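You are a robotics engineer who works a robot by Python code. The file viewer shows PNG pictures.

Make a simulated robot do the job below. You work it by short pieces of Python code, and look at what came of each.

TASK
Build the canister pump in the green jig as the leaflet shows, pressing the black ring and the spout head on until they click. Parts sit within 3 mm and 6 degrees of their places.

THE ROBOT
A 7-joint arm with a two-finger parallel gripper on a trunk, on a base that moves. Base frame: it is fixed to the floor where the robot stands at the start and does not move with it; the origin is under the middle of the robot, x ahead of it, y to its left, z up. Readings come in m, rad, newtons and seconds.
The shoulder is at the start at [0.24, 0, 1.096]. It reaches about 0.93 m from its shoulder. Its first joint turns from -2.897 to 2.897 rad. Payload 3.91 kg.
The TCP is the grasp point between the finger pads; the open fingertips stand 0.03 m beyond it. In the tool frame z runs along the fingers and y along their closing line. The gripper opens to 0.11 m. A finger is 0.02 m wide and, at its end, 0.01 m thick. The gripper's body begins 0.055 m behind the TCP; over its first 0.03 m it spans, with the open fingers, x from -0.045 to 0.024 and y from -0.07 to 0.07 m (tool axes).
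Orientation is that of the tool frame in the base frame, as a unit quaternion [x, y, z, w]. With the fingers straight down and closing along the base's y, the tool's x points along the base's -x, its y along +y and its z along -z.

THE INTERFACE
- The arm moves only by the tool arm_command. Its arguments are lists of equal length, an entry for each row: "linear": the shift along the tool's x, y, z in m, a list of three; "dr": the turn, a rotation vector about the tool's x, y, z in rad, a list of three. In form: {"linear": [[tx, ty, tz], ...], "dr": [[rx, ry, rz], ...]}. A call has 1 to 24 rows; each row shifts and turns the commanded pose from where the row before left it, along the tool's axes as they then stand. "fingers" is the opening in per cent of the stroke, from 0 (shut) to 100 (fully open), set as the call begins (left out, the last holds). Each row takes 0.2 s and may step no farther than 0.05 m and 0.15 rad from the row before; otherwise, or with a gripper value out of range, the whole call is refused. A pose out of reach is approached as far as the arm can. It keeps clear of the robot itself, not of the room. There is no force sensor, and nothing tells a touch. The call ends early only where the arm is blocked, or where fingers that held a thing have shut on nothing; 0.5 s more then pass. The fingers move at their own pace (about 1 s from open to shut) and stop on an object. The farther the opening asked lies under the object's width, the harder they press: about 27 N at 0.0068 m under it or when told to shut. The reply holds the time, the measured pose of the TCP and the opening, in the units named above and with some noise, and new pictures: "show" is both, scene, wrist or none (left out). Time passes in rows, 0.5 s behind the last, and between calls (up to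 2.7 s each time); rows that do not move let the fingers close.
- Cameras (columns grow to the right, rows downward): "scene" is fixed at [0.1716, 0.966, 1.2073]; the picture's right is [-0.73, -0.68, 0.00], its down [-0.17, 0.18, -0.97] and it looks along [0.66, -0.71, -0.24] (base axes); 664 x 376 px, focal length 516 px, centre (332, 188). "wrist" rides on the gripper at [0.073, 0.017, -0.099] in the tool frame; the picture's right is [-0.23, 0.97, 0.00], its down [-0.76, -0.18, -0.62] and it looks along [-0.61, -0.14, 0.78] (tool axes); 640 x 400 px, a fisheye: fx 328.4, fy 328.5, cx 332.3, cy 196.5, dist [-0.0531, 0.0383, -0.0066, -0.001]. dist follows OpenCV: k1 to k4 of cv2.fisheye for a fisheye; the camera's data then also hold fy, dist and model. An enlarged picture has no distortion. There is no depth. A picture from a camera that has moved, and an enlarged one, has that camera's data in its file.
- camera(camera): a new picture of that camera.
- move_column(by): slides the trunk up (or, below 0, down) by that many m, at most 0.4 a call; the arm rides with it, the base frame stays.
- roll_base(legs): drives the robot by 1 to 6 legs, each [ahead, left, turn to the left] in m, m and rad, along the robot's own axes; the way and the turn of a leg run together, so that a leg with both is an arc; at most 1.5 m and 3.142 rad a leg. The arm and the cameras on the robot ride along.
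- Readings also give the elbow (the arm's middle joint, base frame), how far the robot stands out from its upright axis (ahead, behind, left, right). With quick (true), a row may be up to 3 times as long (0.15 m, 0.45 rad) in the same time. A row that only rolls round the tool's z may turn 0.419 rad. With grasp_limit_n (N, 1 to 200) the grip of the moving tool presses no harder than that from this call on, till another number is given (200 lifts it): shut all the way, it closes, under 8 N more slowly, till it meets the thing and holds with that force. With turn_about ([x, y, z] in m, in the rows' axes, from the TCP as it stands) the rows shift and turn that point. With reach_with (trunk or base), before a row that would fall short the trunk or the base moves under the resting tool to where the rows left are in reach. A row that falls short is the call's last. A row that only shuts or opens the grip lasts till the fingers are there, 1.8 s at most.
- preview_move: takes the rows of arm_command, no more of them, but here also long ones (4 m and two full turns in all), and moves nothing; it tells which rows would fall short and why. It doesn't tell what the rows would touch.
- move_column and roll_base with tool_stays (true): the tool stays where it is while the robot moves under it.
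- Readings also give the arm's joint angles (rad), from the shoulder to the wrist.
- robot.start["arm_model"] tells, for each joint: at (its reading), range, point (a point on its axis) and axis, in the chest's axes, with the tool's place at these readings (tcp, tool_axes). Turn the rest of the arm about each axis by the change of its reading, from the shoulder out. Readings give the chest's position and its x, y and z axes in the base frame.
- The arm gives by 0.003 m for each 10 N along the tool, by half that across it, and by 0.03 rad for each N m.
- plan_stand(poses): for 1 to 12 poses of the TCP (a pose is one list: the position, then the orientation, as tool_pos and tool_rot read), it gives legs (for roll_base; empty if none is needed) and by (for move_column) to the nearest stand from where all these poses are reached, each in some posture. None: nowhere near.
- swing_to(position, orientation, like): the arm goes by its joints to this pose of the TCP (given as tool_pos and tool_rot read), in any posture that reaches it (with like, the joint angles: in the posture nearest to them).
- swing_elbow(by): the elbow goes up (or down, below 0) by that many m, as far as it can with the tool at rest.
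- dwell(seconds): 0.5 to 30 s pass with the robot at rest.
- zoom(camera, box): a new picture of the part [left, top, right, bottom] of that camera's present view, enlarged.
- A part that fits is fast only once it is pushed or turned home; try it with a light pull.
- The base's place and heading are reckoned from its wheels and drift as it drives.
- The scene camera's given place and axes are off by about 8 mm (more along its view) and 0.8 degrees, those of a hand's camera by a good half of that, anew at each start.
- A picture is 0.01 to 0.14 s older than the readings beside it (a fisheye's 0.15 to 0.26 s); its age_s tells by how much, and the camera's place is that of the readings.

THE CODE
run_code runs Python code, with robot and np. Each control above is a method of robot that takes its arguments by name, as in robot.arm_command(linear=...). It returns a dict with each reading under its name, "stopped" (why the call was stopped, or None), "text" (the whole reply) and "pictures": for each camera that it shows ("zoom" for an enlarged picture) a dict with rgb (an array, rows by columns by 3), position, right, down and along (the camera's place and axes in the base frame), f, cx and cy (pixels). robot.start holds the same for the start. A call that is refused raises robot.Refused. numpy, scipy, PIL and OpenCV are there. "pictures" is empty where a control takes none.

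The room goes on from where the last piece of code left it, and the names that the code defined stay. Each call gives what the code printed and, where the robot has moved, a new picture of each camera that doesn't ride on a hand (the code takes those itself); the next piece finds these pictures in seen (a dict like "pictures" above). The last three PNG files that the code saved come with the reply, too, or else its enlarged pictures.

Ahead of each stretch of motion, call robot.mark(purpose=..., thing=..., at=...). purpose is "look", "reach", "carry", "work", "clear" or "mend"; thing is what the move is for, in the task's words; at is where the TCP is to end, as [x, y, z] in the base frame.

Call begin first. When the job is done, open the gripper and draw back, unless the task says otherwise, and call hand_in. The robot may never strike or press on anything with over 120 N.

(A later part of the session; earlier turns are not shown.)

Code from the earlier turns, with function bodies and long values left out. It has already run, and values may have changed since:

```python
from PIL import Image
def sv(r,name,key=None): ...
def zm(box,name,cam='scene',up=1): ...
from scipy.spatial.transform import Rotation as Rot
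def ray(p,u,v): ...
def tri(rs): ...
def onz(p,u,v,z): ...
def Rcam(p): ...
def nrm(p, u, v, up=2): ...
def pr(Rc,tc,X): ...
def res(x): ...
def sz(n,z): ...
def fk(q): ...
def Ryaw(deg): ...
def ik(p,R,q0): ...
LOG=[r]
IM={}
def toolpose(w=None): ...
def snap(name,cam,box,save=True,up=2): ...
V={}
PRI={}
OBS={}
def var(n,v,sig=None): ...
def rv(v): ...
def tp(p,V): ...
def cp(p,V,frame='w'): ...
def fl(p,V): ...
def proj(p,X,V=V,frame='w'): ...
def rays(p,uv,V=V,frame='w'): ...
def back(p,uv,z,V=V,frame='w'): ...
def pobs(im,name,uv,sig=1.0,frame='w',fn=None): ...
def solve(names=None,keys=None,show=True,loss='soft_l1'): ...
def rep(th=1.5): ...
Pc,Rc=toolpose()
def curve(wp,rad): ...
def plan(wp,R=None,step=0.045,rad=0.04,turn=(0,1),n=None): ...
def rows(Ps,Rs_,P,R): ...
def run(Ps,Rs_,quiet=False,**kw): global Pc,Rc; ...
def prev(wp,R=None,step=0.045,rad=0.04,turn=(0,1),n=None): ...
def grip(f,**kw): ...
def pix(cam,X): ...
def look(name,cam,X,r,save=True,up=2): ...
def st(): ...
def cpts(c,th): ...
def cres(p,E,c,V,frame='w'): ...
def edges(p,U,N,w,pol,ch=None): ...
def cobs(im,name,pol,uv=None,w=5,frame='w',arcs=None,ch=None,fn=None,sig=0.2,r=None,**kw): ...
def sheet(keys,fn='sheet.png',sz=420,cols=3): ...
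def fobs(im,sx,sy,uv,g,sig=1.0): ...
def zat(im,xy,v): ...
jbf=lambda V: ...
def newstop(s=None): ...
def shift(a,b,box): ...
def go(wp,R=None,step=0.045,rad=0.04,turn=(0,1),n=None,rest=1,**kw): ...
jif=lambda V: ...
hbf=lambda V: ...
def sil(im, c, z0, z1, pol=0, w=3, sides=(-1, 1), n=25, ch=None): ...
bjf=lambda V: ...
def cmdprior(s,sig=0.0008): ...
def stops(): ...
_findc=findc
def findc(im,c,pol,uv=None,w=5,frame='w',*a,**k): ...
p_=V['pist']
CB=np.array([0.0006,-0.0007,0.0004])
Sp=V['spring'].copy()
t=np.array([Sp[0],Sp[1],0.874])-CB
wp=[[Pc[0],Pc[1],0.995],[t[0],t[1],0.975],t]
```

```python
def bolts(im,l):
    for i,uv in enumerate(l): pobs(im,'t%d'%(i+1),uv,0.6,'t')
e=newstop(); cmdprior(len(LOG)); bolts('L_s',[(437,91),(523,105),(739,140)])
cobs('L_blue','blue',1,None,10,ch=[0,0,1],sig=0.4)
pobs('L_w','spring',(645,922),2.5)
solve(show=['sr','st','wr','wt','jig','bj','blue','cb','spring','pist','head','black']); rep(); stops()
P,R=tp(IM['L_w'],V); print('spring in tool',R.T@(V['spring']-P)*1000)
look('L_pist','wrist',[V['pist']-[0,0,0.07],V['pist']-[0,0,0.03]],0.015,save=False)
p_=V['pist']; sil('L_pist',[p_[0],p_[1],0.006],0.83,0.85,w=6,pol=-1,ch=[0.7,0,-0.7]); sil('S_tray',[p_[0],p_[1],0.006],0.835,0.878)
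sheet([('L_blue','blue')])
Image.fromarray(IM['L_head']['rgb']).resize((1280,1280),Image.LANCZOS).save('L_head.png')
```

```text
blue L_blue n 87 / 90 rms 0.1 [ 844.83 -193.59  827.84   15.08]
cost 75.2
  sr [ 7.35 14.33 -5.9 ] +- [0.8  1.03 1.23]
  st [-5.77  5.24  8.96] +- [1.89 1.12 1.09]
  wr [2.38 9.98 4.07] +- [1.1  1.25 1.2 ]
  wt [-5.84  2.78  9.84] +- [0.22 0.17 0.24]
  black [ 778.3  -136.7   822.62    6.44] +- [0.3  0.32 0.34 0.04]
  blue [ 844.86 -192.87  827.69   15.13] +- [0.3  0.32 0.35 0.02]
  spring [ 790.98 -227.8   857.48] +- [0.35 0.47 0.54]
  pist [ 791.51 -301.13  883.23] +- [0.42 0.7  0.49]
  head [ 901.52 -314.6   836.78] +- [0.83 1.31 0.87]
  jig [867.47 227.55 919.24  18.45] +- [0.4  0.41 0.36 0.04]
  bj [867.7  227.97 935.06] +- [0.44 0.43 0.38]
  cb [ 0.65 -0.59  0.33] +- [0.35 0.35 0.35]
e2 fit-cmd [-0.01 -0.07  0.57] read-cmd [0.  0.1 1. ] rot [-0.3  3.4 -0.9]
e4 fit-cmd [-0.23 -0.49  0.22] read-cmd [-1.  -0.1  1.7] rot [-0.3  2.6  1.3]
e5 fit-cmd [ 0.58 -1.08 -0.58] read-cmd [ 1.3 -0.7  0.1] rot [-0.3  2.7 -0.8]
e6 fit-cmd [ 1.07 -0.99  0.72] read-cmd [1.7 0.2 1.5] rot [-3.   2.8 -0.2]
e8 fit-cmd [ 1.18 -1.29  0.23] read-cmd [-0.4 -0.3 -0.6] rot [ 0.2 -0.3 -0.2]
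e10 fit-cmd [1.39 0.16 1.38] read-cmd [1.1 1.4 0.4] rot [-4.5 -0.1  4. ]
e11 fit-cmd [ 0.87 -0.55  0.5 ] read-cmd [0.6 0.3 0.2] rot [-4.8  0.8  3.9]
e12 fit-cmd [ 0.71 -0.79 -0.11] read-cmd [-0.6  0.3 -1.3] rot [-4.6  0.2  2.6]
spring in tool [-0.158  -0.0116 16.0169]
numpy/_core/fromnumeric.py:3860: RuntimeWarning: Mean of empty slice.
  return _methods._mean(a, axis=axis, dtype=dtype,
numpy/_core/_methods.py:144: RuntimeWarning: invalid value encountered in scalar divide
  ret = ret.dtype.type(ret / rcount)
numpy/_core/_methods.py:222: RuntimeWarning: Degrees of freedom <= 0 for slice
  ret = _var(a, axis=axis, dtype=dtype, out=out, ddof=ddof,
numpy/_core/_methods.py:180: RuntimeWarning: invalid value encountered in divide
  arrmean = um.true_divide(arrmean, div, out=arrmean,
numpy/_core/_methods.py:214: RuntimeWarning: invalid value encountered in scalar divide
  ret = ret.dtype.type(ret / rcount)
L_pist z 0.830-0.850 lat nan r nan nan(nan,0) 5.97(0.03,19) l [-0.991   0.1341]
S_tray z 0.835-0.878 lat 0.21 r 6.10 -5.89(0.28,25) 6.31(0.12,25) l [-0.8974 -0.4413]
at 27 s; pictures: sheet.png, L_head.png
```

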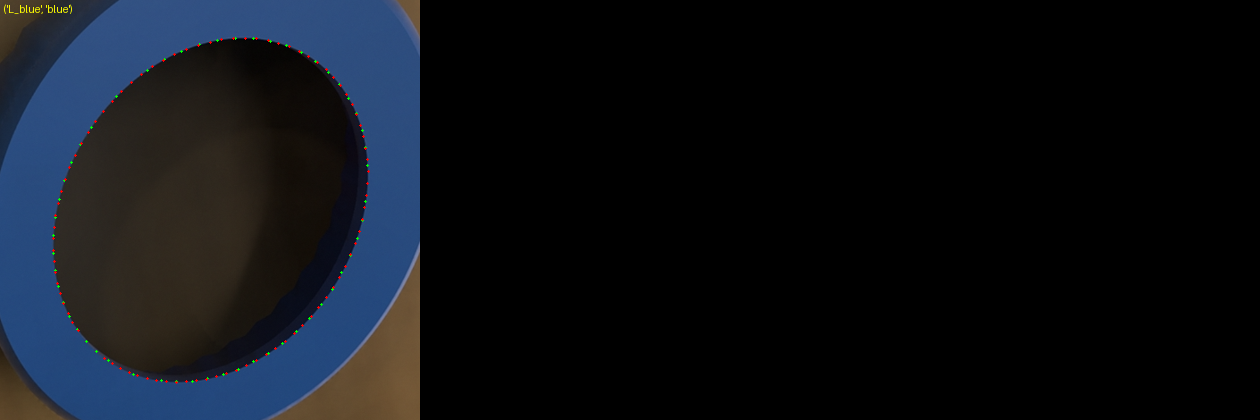

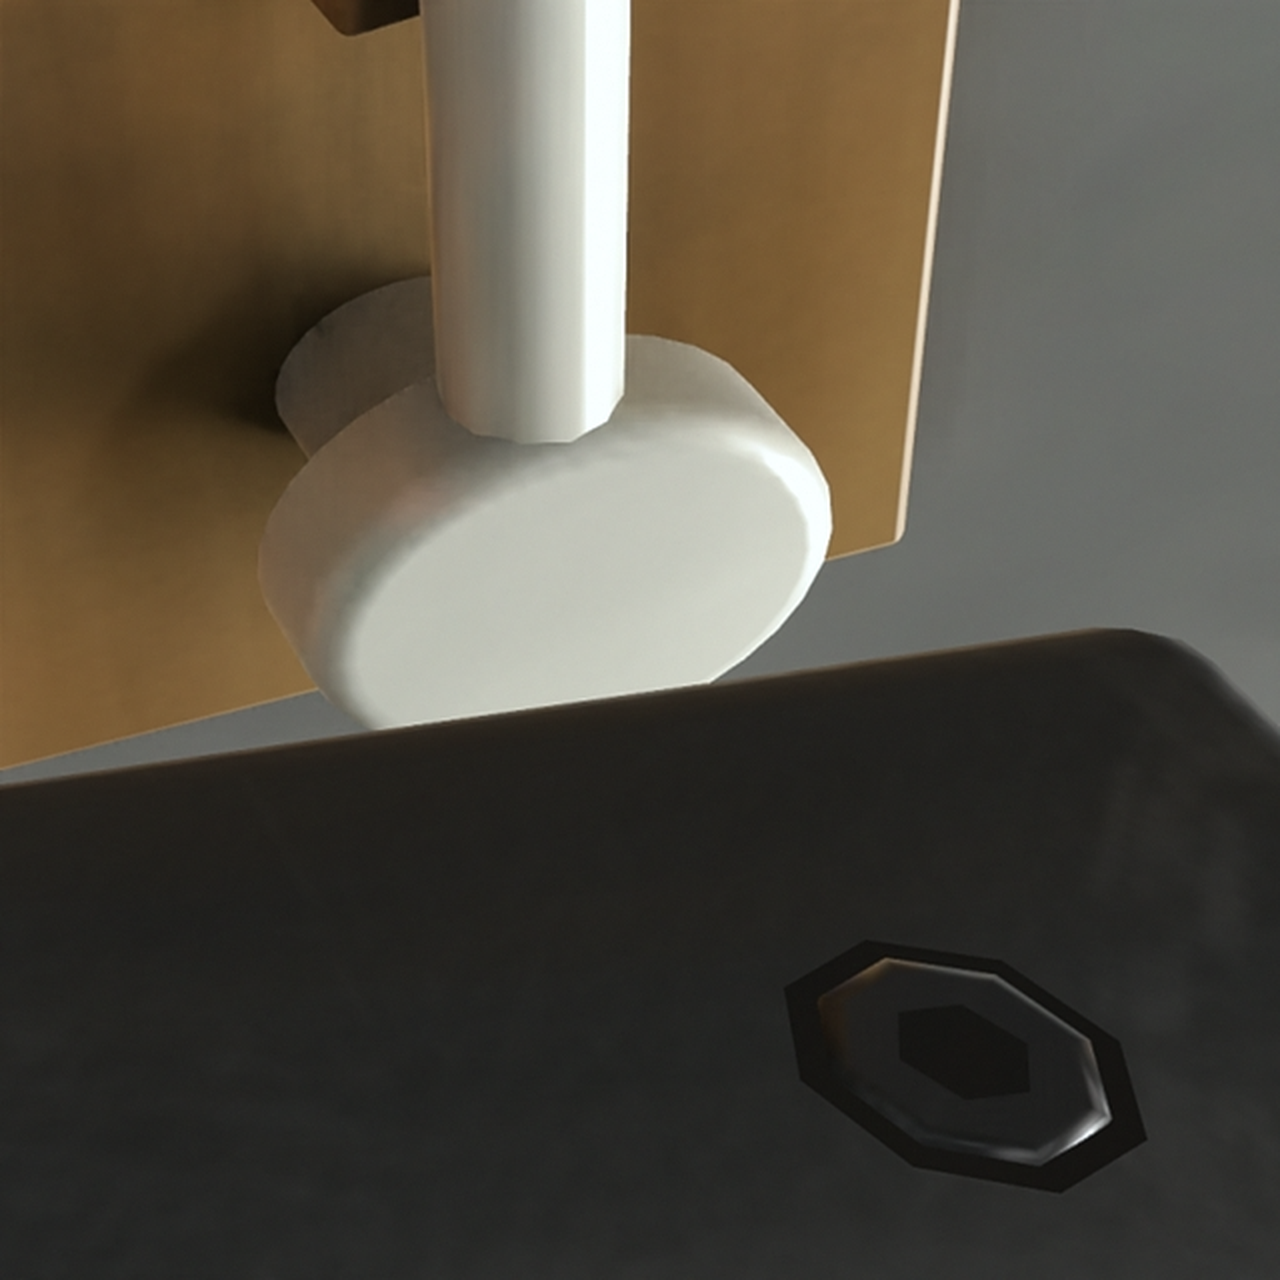

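```python
r=grip(0,grasp_limit_n=12)
look('M_w','wrist',[Sp,Sp-[0,0,0.048]],0.02,save=False)
if 0.017<r['gripper_width']<0.024:
    BJ=V['bj'].copy(); t=np.array([BJ[0]-0.0008,BJ[1]+0.0006,1.003])
    robot.mark(purpose='carry',thing='spring',at=[round(t[0],4),round(t[1],4),0.967])
    go([[Pc[0],Pc[1],1.01],[t[0],t[1],1.035],t],rad=[0.08,0.032],rest=2)
    look('N_w','wrist',[BJ-[0,0,0.01],BJ+[0,0,0.05]],0.02); look('N_s','scene',BJ+[0,0,0.03],0.01); look('N_s2','scene',BJ+[0,0,0.09],0.01)
```

```text
#13 t 28.5 rows 1 stop None P [ 791.11 -228.41  873.64] err [ 0.84 -1.63  0.04] rerr [-4.7 -0.2  2.7] read-P [-1.4  1.9 -0.8] w 0.0207
#14 t 32.4 rows 19 stop None P [ 867.44  227.14 1004.51] err [ 0.55 -1.43  1.51] rerr [-4.1  0.7  2.9] read-P [-0.9  0.3 -0.9] w 0.0207
at 32 s; pictures: scene, N_w.png, N_s.png, N_s2.png
```

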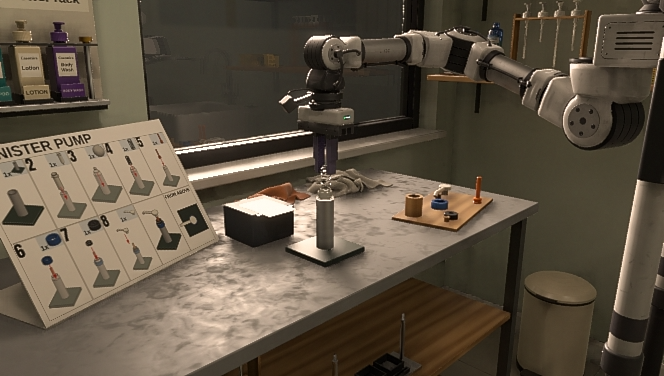

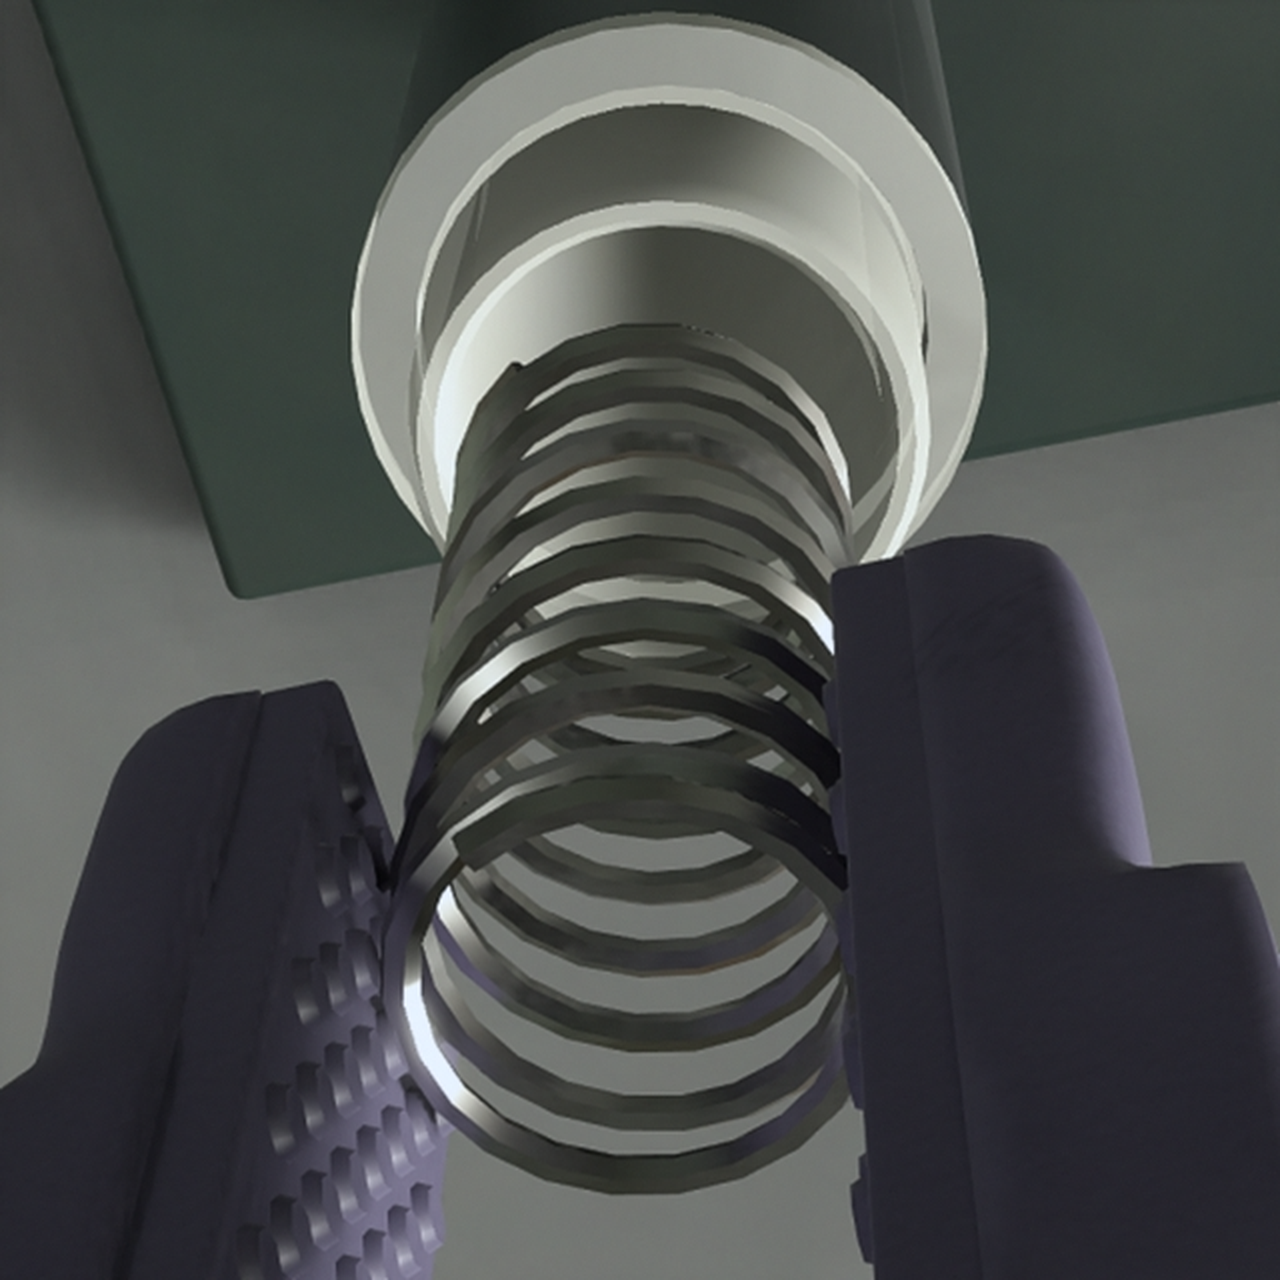

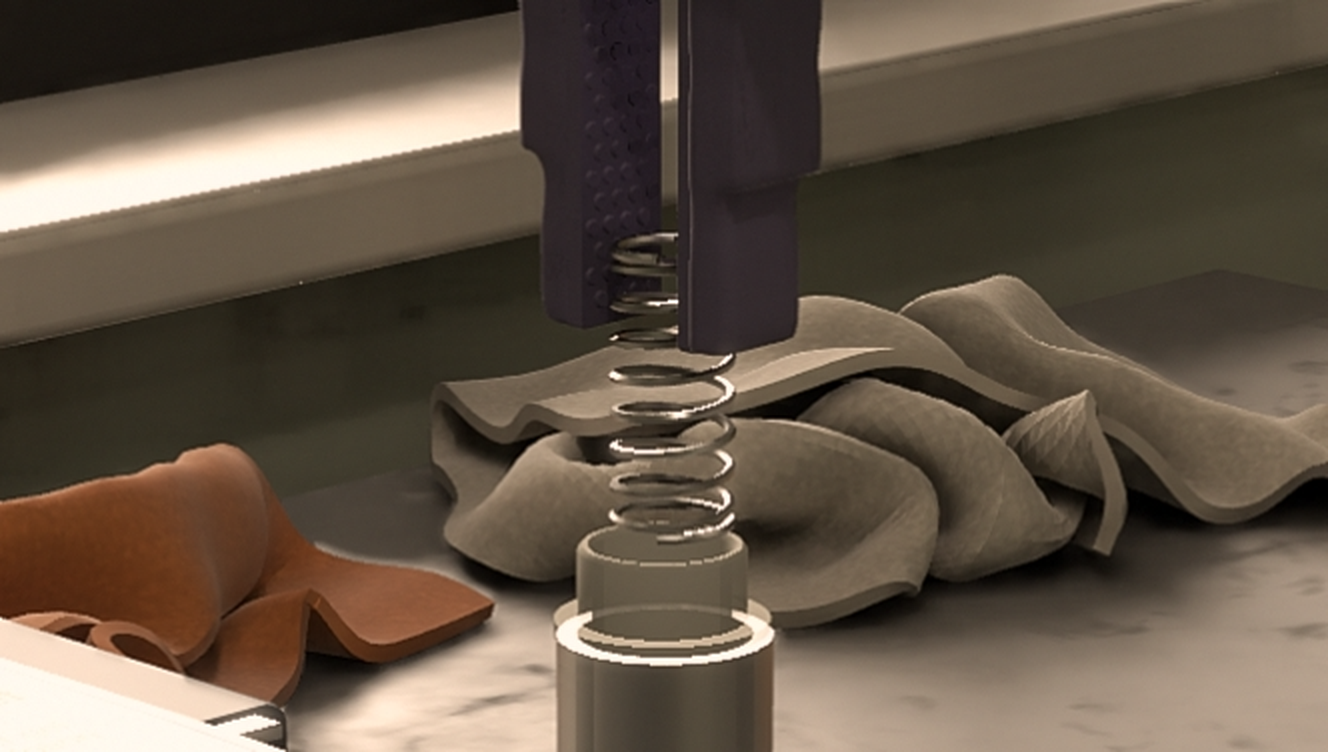

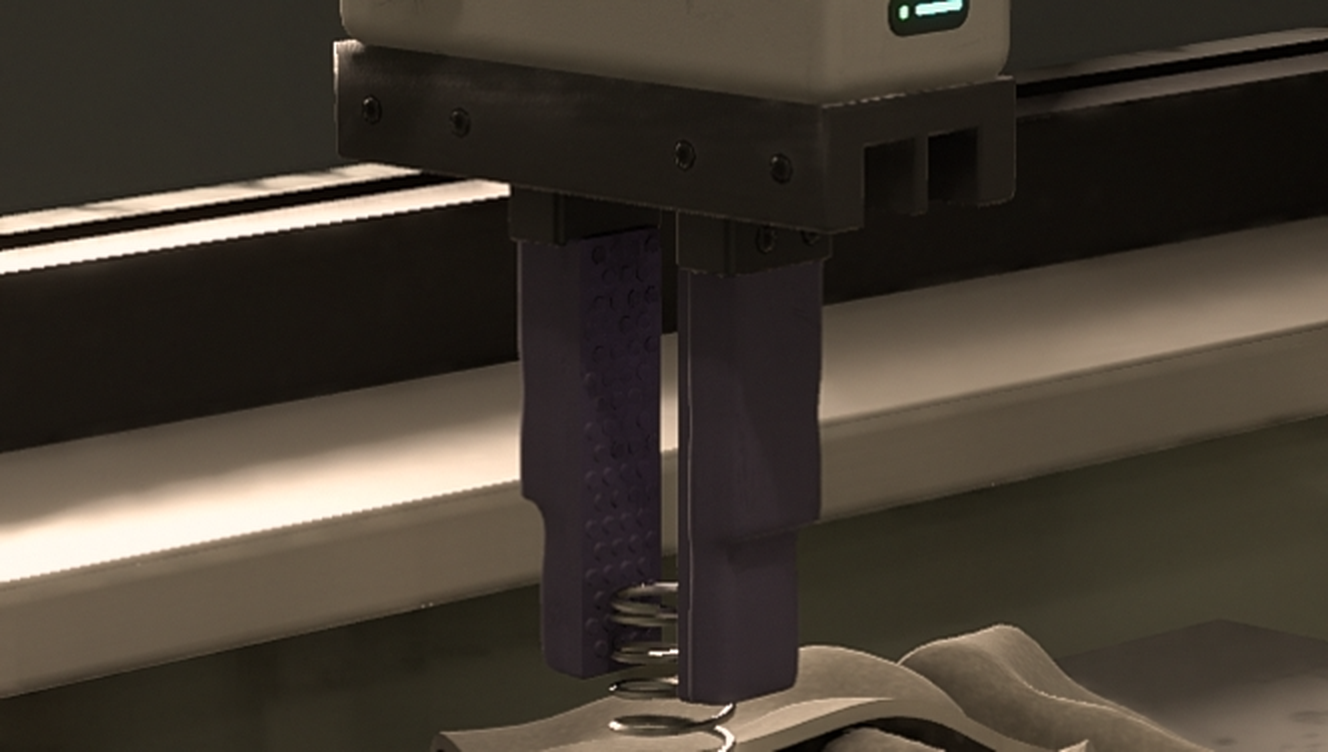

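```python
e=newstop(); cmdprior(len(LOG)); bolts('N_s2',[(371,110),(460,122),(685,155)])
cobs('N_w','bj',-1,(667,440),6,arcs=[(45,175)],fn=bjf,sig=0.4,fixr=True)
solve(show=['jig','bj','cb']); rep(); stops()
P,R=tp(IM['N_w'],V); BJ=V['bj']
sb=P+R@np.array([-0.00016+0.0002,0,0.064]); print('spring bottom pred',(sb-BJ)*1000, 'lat',(sb-BJ)[:2]@[-0.7266,-0.6871]*1000)
print('wrist edges',(back(IM['N_w'],np.array([[452,505],[850,505],[652,324]])/2,sb[2]+0.001)-BJ)*1000)
print('spring top in tool',back(IM['N_w'],np.array([634,985])/2,0.016,V,'t')*1000)
sheet([('N_w','bj')],sz=800,cols=1)
```

```text
bj N_w n 32 / 33 rms 0.21 [868.3  226.87 935.06  13.8 ]
cost 81.2
  jig [867.53 227.6  919.5   18.45] +- [0.39 0.4  0.35 0.04]
  bj [867.96 227.81 935.24] +- [0.34 0.34 0.35]
  cb [ 0.62 -0.68  0.39] +- [0.34 0.33 0.34]
('O_all', 'f-11') 1.52 [-0.4 -2.1]
e2 fit-cmd [-0.02 -0.11  0.66] read-cmd [0.  0.1 1. ] rot [-0.3  3.4 -0.9]
e4 fit-cmd [-0.23 -0.52  0.3 ] read-cmd [-1.  -0.1  1.7] rot [-0.3  2.7  1.3]
e5 fit-cmd [ 0.62 -1.08 -0.33] read-cmd [ 1.3 -0.7  0.1] rot [-0.2  2.6 -0.8]
e6 fit-cmd [ 1.15 -0.98  0.96] read-cmd [1.7 0.2 1.5] rot [-3.   2.9 -0.3]
e8 fit-cmd [ 1.2  -1.31  0.25] read-cmd [-0.4 -0.3 -0.6] rot [ 0.2 -0.3 -0.2]
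e10 fit-cmd [1.46 0.16 1.65] read-cmd [1.1 1.4 0.4] rot [-4.4 -0.   3.9]
e11 fit-cmd [ 1.13 -0.71  0.7 ] read-cmd [0.6 0.3 0.2] rot [-4.6  0.8  3.8]
e12 fit-cmd [ 0.71 -0.81 -0.1 ] read-cmd [-0.6  0.3 -1.3] rot [-4.6  0.2  2.6]
e14 fit-cmd [-0.08 -1.08 -0.16] read-cmd [-0.4 -1.2  0.6] rot [-4.5  0.9  3.1]
spring bottom pred [-1.1927 -0.5566  3.6061] lat 1.2490522840619291
wrist edges [[-11.5374   1.6521   4.6061]
 [  9.3333  -3.2299   4.6061]
 [  1.3671   8.9724   4.6061]]
spring top in tool [[ 0.0373  0.2826 16.    ]]
at 32 s; pictures: sheet.png
```

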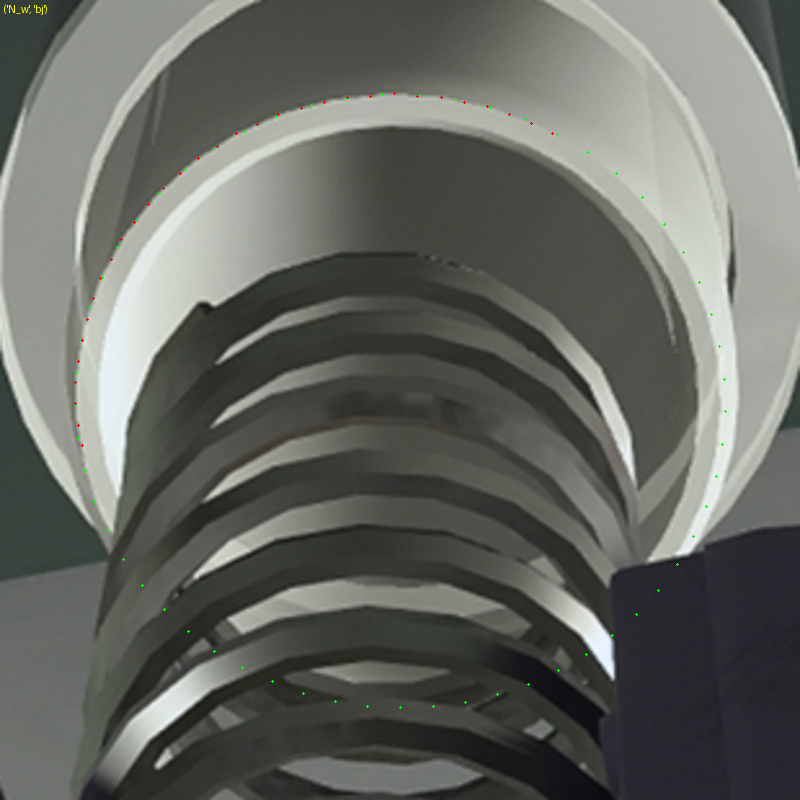

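```python
def rel(ds,**kw): return run([Pc+np.array(d)*1e-3 for d in ds],[Rc]*len(ds),**kw)
rel([[1.0,1.0,-z] for z in (0.5,2,5,10,17,24,30,34,35,35)])
look('P_w','wrist',[BJ-[0,0,0.01],BJ+[0,0,0.02]],0.02); look('P_s','scene',BJ+[0,0,0.045],0.01)
```

```text
#15 t 34.5 rows 10 stop None P [870.77 228.23 968.87] err [ 2.87 -1.35  0.87] rerr [-6.2  1.   3.7] read-P [-0.2  1.3 -0.5] w 0.0207
at 35 s; pictures: scene, P_w.png, P_s.png
```

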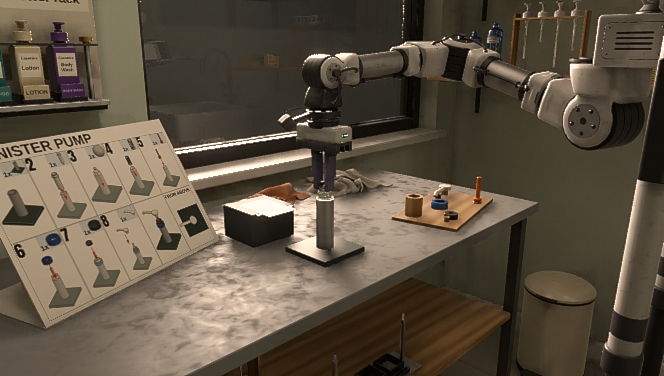

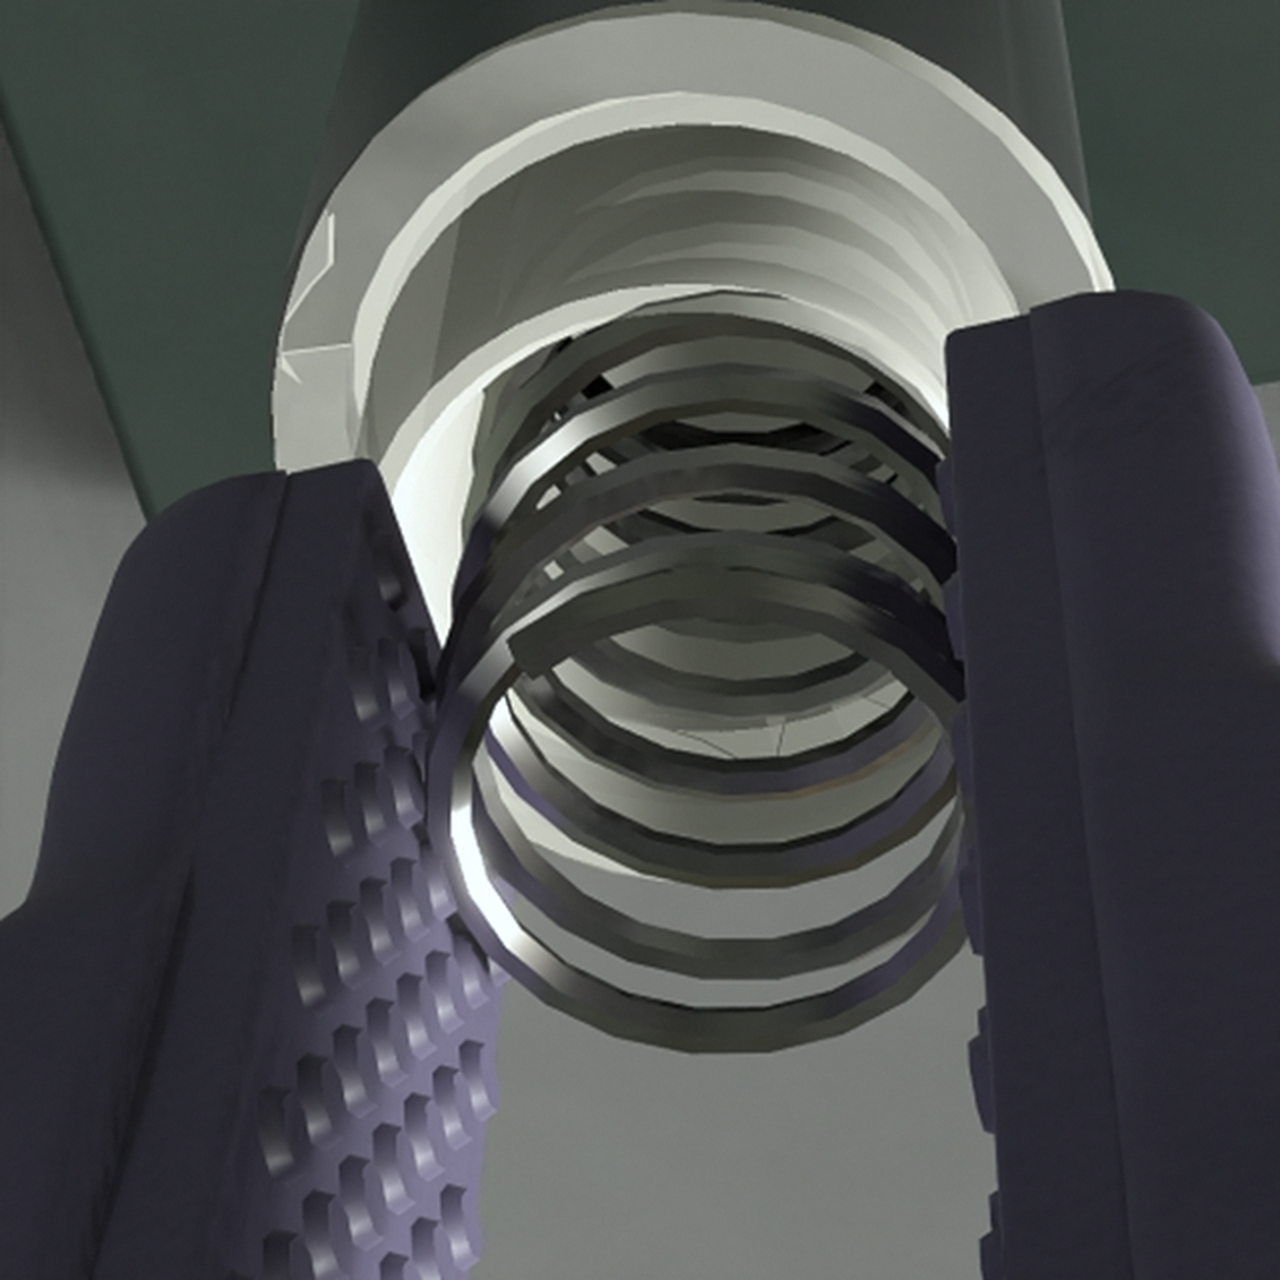

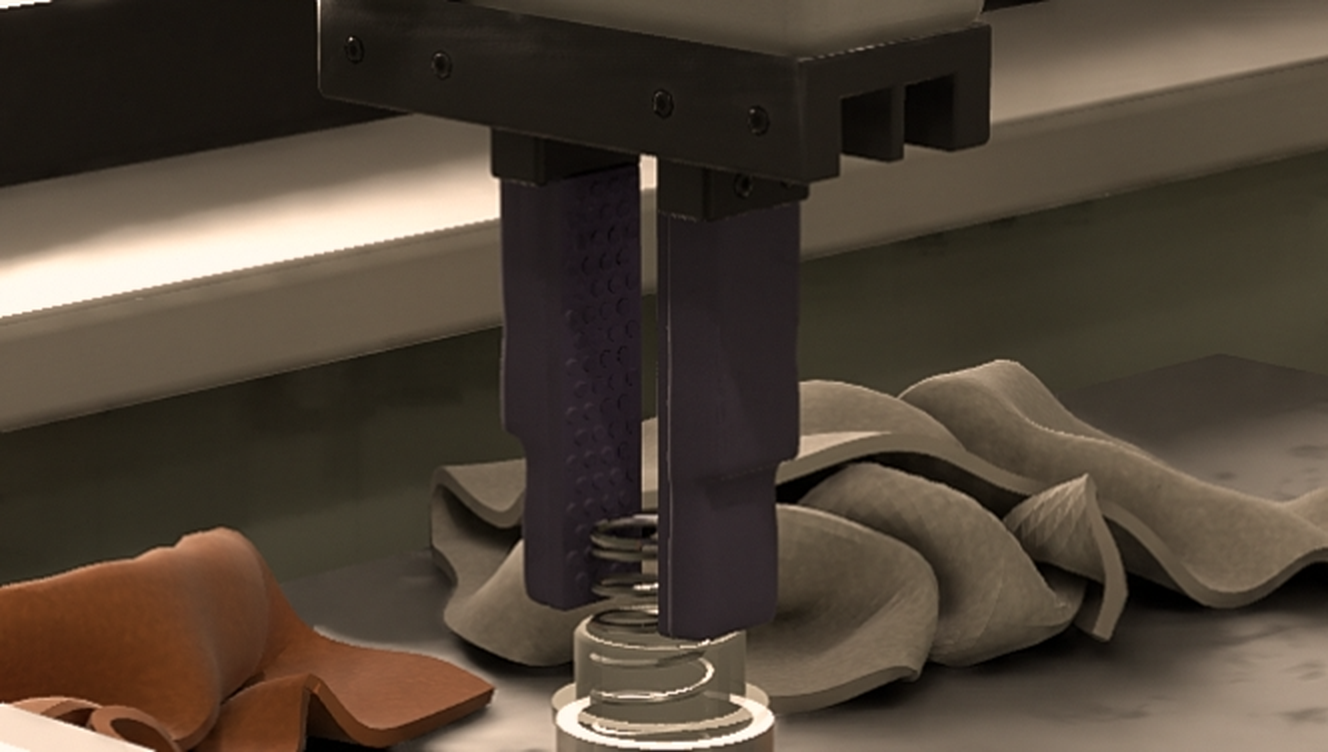

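```python
e=newstop(); bolts('P_s',[(353,49),(441,65),(662,103)]); solve([e],show=False)
def table(a=2):
  for s in range(a,len(LOG)+1):
    r=LOG[s-1]; q=np.array(r['joint angles']); p,R,el=fk(q); C=np.array(r['chest axes']).T; pw=C@p+[0.3395,-0.0499,1.0966]
    k='e%d'%s
    print(s,'cmd',(r['Pc']*1e3).round(1),'fk',((pw-r['Pc'])*1e3).round(1),'cam',((r['P']-r['Pc'])*1e3).round(1),'rd',((r['tool_pos']-r['Pc'])*1e3).round(1),'fit',((r['P']+V[k][:3]-r['Pc'])*1e3).round(1) if k in V else '-', 'fkrot',(Rot.from_matrix(C@R@r['Rc'].T).as_rotvec()*1e3).round(1)); print('     ',q,r['chest position'],r['chest axes'][0],r['chest axes'][2],r['trunk travel left (down, up)'])
table()
```

```text
2 cmd [861. -94. 985.] fk [ 0.3 -0.2  2. ] cam [ 0.2 -0.8  1.6] rd [0.  0.1 1. ] fit [-0.  -0.1  0.7] fkrot [-0.4  1.5 -2.7]
      [ 1.145  1.742 -1.415  2.047 -1.346  1.63  -2.22 ] [0.3395, -0.0498, 1.0966] [1.0, -0.003, 0.0001] [-0.0001, 0.0, 1.0] [-0.611, 0.072]
3 cmd [861.9 -94.7 942.6] fk [-0.6 -0.2  0.6] cam [-0.8 -0.1 -0.4] rd [-1.2  0.1  1.3] fit - fkrot [-1.3  4.7 -2.2]
      [ 1.145  1.691 -1.501  2.07  -1.429  1.578 -2.213] [0.3396, -0.0499, 1.0966] [1.0, -0.003, -0.0001] [0.0001, 0.0, 1.0] [-0.611, 0.072]
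4 cmd [861.9 -94.7 942.6] fk [-0.3  0.1  1.4] cam [-0.6 -0.3 -0. ] rd [-1.  -0.1  1.7] fit [-0.2 -0.5  0.3] fkrot [-0.4  2.7 -1.9]
      [ 1.145  1.691 -1.499  2.07  -1.429  1.578 -2.213] [0.3395, -0.0499, 1.0966] [1.0, -0.003, 0.0] [0.0, 0.0, 1.0] [-0.611, 0.072]
5 cmd [ 866.7  227.  1059. ] fk [ 0.6 -0.3  1. ] cam [ 0.7 -1.2 -1.6] rd [ 1.3 -0.7  0.1] fit [ 0.6 -1.1 -0.3] fkrot [ 0.4  2.9 -1.5]
      [ 0.305  1.911 -1.443  1.663 -1.216  1.66  -1.747] [0.3396, -0.0499, 1.0964] [1.0, -0.003, -0.0001] [0.0001, 0.0, 1.0] [-0.611, 0.072]
6 cmd [866.6 228.5 954.7] fk [1.3 0.  1.7] cam [ 0.9 -2.  -0.1] rd [1.7 0.2 1.5] fit [ 1.1 -1.   1. ] fkrot [-2.1  2.5 -1.6]
      [ 0.304  1.785 -1.585  1.749 -1.36   1.522 -1.705] [0.3395, -0.05, 1.0964] [1.0, -0.003, 0.0] [0.0, -0.0001, 1.0] [-0.611, 0.072]
7 cmd [866.6 228.5 953.5] fk [1.4 0.1 1.8] cam [ 1.2 -0.6  0.4] rd [ 1.9 -0.4  0.5] fit - fkrot [-1.9  2.8 -3.9]
      [ 0.304  1.784 -1.587  1.749 -1.361  1.52  -1.703] [0.3395, -0.0498, 1.0964] [1.0, -0.0029, 0.0] [0.0, 0.0, 1.0] [-0.611, 0.072]
8 cmd [ 889.6 -192.9  842.2] fk [ 0.7 -1.5  0.9] cam [ 1.1 -1.2  0.1] rd [-0.4 -0.3 -0.6] fit [ 1.2 -1.3  0.2] fkrot [-1.3  1.6 -3. ]
      [ 1.253  1.569 -1.695  1.901 -1.613  1.456 -2.491] [0.3395, -0.0499, 1.0964] [1.0, -0.003, 0.0] [0.0, 0.0, 1.0] [-0.611, 0.072]
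9 cmd [ 888.6 -192.   841.4] fk [ 0.5 -0.1  1.4] cam [-0.2 -0.8 -0.3] rd [-0.2 -0.1  1. ] fit - fkrot [-0.3  0.6 -2. ]
      [ 1.253  1.569 -1.696  1.908 -1.614  1.454 -2.485] [0.3395, -0.0499, 1.0964] [1.0, -0.003, 0.0] [0.0, 0.0, 1.0] [-0.611, 0.072]
10 cmd [867.  228.3 967.5] fk [1.2 0.3 3. ] cam [ 1.4 -0.4  1.9] rd [1.1 1.4 0.4] fit [1.5 0.2 1.6] fkrot [-3.1 -0.4  1. ]
      [ 0.302  1.885 -1.635  1.742 -1.271  1.461 -0.162] [0.3394, -0.0499, 1.0965] [1.0, -0.003, 0.0001] [-0.0001, -0.0001, 1.0] [-0.611, 0.072]
11 cmd [866.4 228.  965. ] fk [ 1.4 -0.2  2.1] cam [ 2.6 -0.3  1.5] rd [0.6 0.3 0.2] fit [ 1.1 -0.7  0.7] fkrot [-2.9 -0.2  2.1]
      [ 0.304  1.881 -1.639  1.747 -1.276  1.456 -0.161] [0.3395, -0.0498, 1.0965] [1.0, -0.003, 0.0] [0.0, 0.0, 1.0] [-0.611, 0.072]
12 cmd [ 790.3 -226.8  873.6] fk [ 0.5 -0.8  0.3] cam [ 0.8 -1.6 -0.5] rd [-0.6  0.3 -1.3] fit [ 0.7 -0.8 -0.1] fkrot [-3.1 -1.2 -0.6]
      [ 1.552  1.637 -1.656  2.187 -1.569  1.464 -0.941] [0.3387, -0.0507, 1.0968] [1.0, -0.003, 0.0] [0.0, 0.0, 1.0] [-0.611, 0.072]
13 cmd [ 790.3 -226.8  873.6] fk [ 0.5 -0.8  0.3] cam [ 0.8 -1.6  0. ] rd [-0.6  0.3 -0.8] fit - fkrot [-3.1 -1.2 -0.6]
      [ 1.552  1.637 -1.656  2.187 -1.569  1.464 -0.941] [0.3387, -0.0507, 1.0968] [1.0, -0.003, 0.0] [0.0, 0.0, 1.0] [-0.611, 0.072]
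14 cmd [ 866.9  228.6 1003. ] fk [ 0.1 -1.1 -0.7] cam [ 0.5 -1.4  1.5] rd [-0.4 -1.2  0.6] fit [-0.1 -1.1 -0.2] fkrot [-4.6  0.2  2.7]
      [ 0.309  1.897 -1.566  1.724 -1.248  1.531 -0.168] [0.3388, -0.0507, 1.0969] [1.0, -0.003, 0.0] [0.0, 0.0, 1.0] [-0.611, 0.072]
15 cmd [867.9 229.6 968. ] fk [1.6 0.6 0.6] cam [ 2.9 -1.3  0.9] rd [ 2.7 -0.1  0.4] fit [ 2.8 -1.2 -0.1] fkrot [-2.9  0.2  3.6]
      [ 0.298  1.855 -1.616  1.735 -1.297  1.485 -0.159] [0.3388, -0.0506, 1.0969] [1.0, -0.0029, 0.0] [0.0, 0.0, 1.0] [-0.611, 0.072]
at 35 s; pictures: none, as the robot has not moved
```

```python
robot.mark(purpose='clear',thing='spring',at=[0.868,0.229,0.99])
grip(30)
look('Q_w','wrist',[BJ-[0,0,0.005]],0.028); look('Q_s','scene',BJ+[0,0,0.045],0.01)
print(shift(IM['P_s']['rgb'],IM['Q_s']['rgb'],(370,10,505,85)), IM['P_s']['cx'],IM['Q_s']['cx'],IM['P_s']['cy'],IM['Q_s']['cy'])
```

```text
#16 t 35.3 rows 1 stop None P [870.77 228.25 968.95] err [ 2.87 -1.33  0.95] rerr [-6.   0.9  3.6] read-P [-0.2  1.3 -0.6] w 0.0326
(0.998, array([-0.0127, -0.0717], dtype=float32)) 374.3 374.3 296.7 296.7
at 35 s; pictures: scene, Q_w.png, Q_s.png
```

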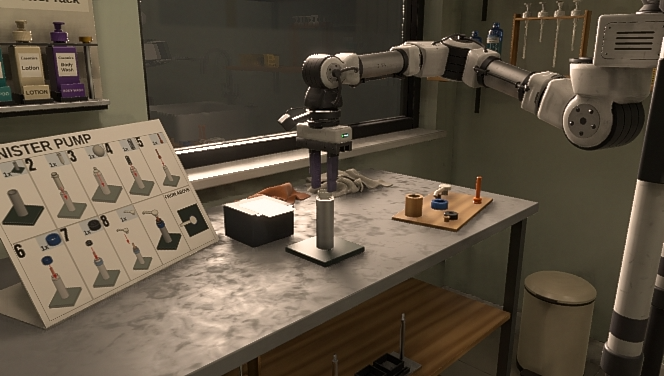

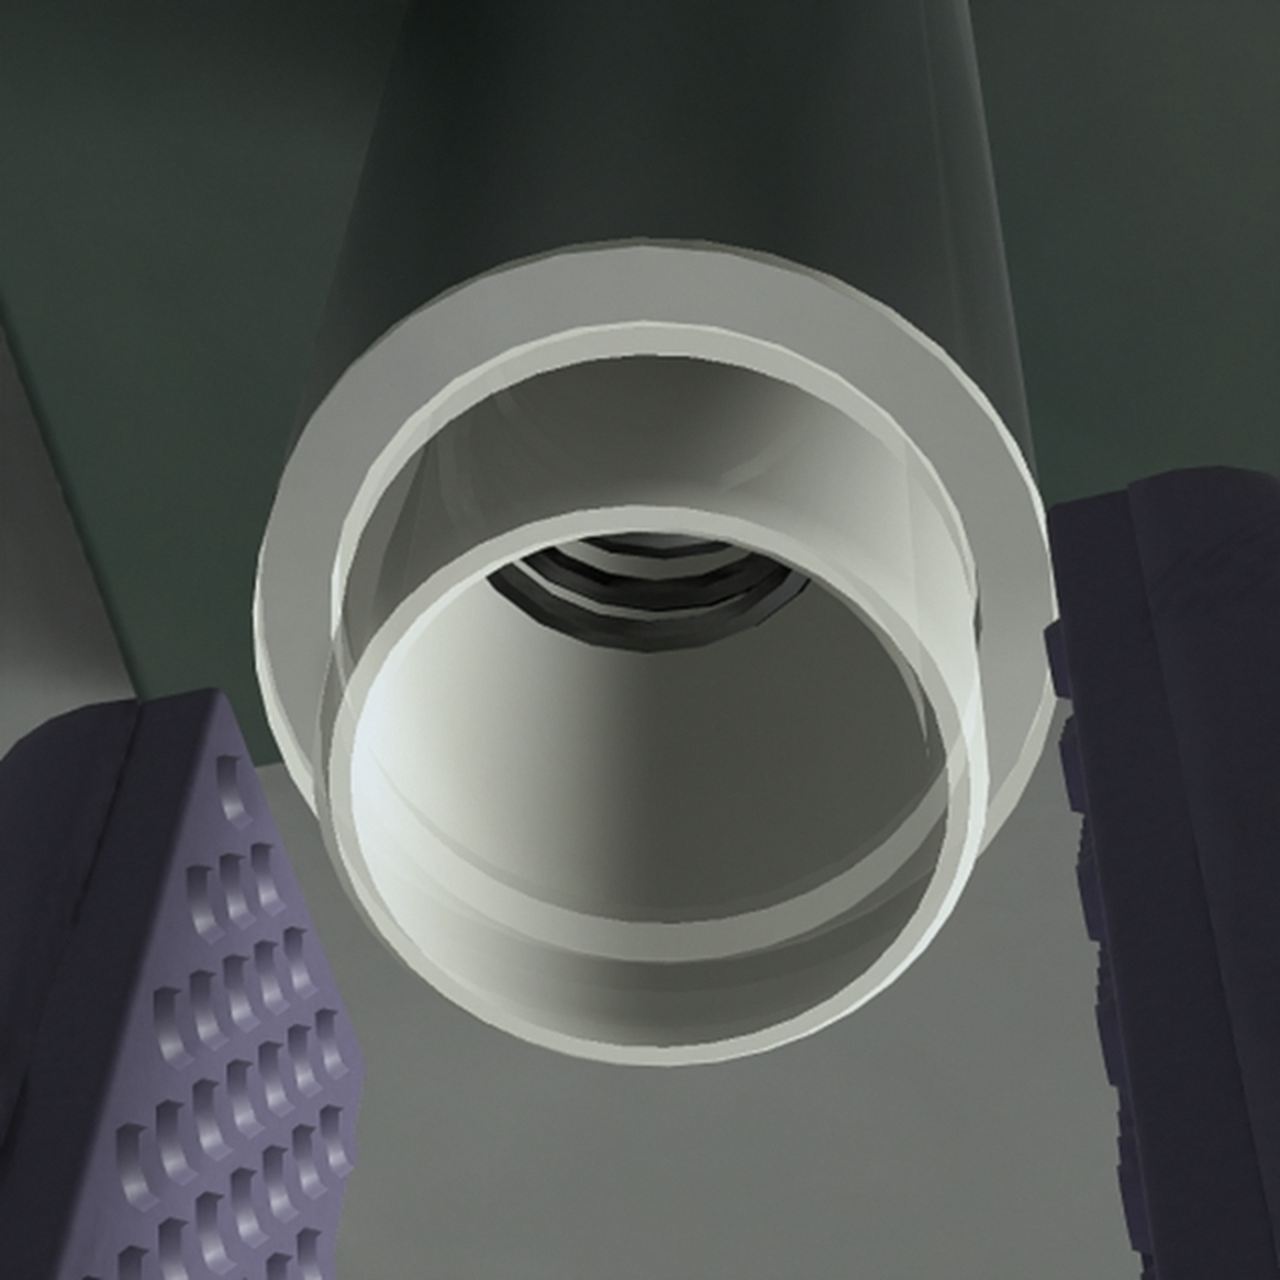

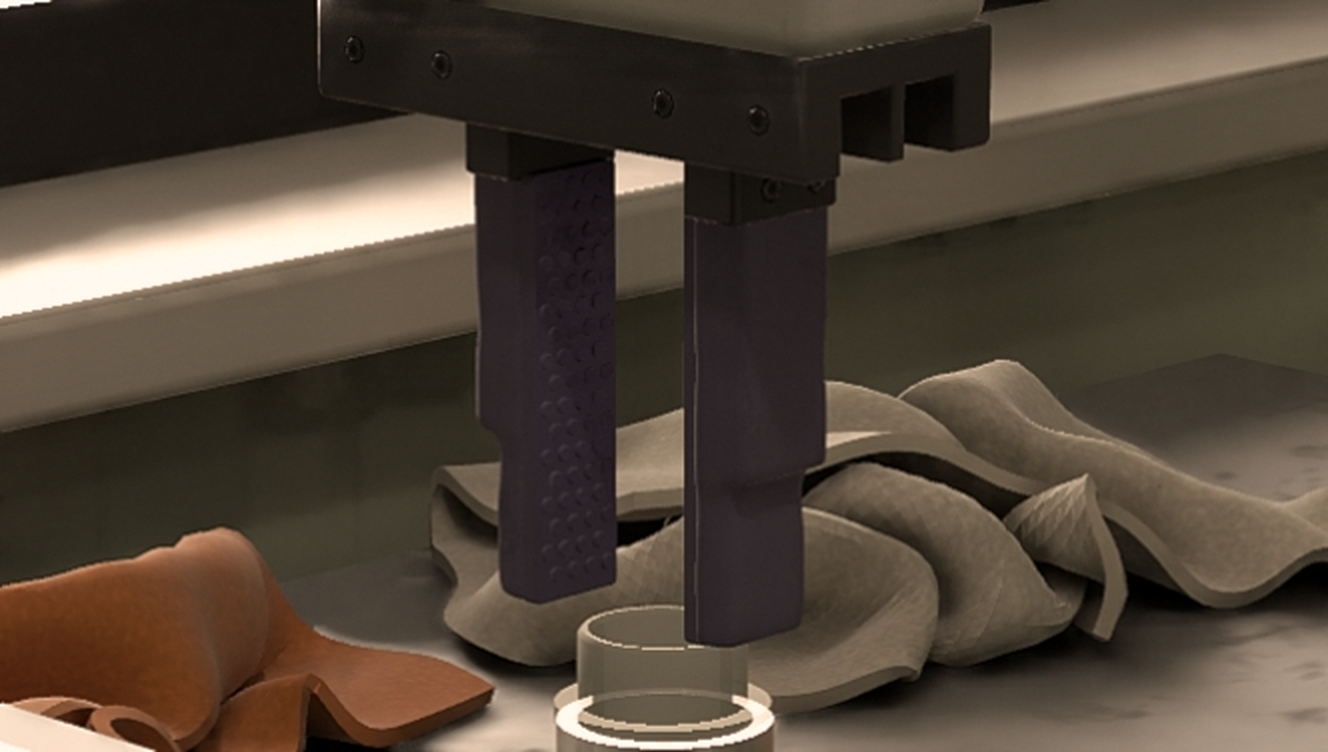

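```python
OBS.pop(('P_s','t1'));OBS.pop(('P_s','t2'));OBS.pop(('P_s','t3'));V.pop('e15');PRI.pop('e15')
e=newstop(); bolts('Q_s',[(353,49),(441,65),(662,103)])
var('bj2',V['bj'].copy()); bj2f=lambda V:np.r_[V['bj2'][:2],V['bj'][2],V['body'][3]]; V['bj2']=V['bj2'][:2]
cobs('Q_w','bj2',-1,(650,786),6,arcs=[(25,175),(235,300)],fn=bj2f,sig=0.4)
J=V['jig'].copy(); o=sil('Q_s',[J[0],J[1],0.0145],0.925,0.928); o0=sil('G_j',[J[0],J[1],0.0145],0.925,0.928)
LAT=np.array([-0.7266,-0.6871]); dl=(o[0][0]+o[1][0]-o0[0][0]-o0[1][0])/2
OBS[('Q_s','bj2')]=lambda V,dl=dl:np.array([((V['bj2']-V['bj'][:2])@LAT-dl)/0.0001])
solve(show=['jig','bj','bj2','cb','pist']); rep(); stops()
for z in (0.900,0.903,0.906): print(z,np.linalg.norm(back(IM['Q_w'],np.array([648,652])/2,z)[0,:2]-V['bj2']))
Pi=V['pist'].copy(); t=np.array([Pi[0]-0.0001,Pi[1],0.893])-[0.0007,-0.0008,0]
wp=[[Pc[0],Pc[1],0.995],[t[0],t[1],0.975],t]
prev(wp,rad=[0.02,0.045])
robot.mark(purpose='reach',thing='piston',at=t.round(4).tolist())
go(wp,rad=[0.02,0.045],rest=2)
look('R_w','wrist',[Pi,Pi-[0,0,0.07]],0.016); look('R_s','scene',Pi+[0,0,0.02],0.01); look('R_head','wrist',V['head']+[-0.005,0.02,0],0.045)
```

```text
bj2 Q_w n 44 / 55 rms 0.28 [868.76 226.23 935.24  13.9 ]
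Q_s z 0.925-0.928 lat -0.46 r 14.56 -15.01(0.14,23) 14.10(0.01,25) l [-0.7274 -0.6862]
G_j z 0.925-0.928 lat -0.58 r 14.56 -15.14(0.17,25) 13.99(0.06,25) l [-0.7274 -0.6862]
cost 83.1
  pist [ 791.49 -301.26  883.15] +- [0.42 0.7  0.49]
  jig [867.56 227.6  919.61  18.45] +- [0.38 0.4  0.34 0.04]
  bj [868.02 227.77 935.32] +- [0.32 0.33 0.34]
  cb [ 0.64 -0.69  0.45] +- [0.34 0.33 0.34]
  bj2 [868.68 226.93] +- [0.49 0.5 ]
('O_all', 'f-11') 1.53 [-0.4 -2.1]
e2 fit-cmd [-0.01 -0.12  0.7 ] read-cmd [0.  0.1 1. ] rot [-0.3  3.4 -0.9]
e4 fit-cmd [-0.22 -0.52  0.34] read-cmd [-1.  -0.1  1.7] rot [-0.3  2.7  1.3]
e5 fit-cmd [ 0.63 -1.1  -0.23] read-cmd [ 1.3 -0.7  0.1] rot [-0.1  2.6 -0.8]
e6 fit-cmd [ 1.17 -0.99  1.07] read-cmd [1.7 0.2 1.5] rot [-3.   2.9 -0.3]
e8 fit-cmd [ 1.22 -1.31  0.28] read-cmd [-0.4 -0.3 -0.6] rot [ 0.2 -0.3 -0.2]
e10 fit-cmd [1.47 0.13 1.76] read-cmd [1.1 1.4 0.4] rot [-4.4 -0.1  3.9]
e11 fit-cmd [ 1.19 -0.75  0.79] read-cmd [0.6 0.3 0.2] rot [-4.3  0.6  3.8]
e12 fit-cmd [ 0.73 -0.81 -0.08] read-cmd [-0.6  0.3 -1.3] rot [-4.5  0.1  2.6]
e14 fit-cmd [-0.03 -1.12 -0.06] read-cmd [-0.4 -1.2  0.6] rot [-4.3  0.8  3.2]
e16 fit-cmd [ 2.65 -1.14  0.1 ] read-cmd [ 2.7 -0.1  0.4] rot [-6.6  1.4  3.5]
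0.9 0.011827231837938561
0.903 0.01021379441653737
0.906 0.008601167832089873
17 every row is in reach
#17 t 39.2 rows 19 stop None P [ 791.3  -301.87  893.27] err [ 0.61 -1.42  0.27] rerr [-2.4 -0.3  2.4] read-P [-0.8  1.6 -0.1] w 0.0326
at 39 s; pictures: scene, R_w.png, R_s.png, R_head.png
```

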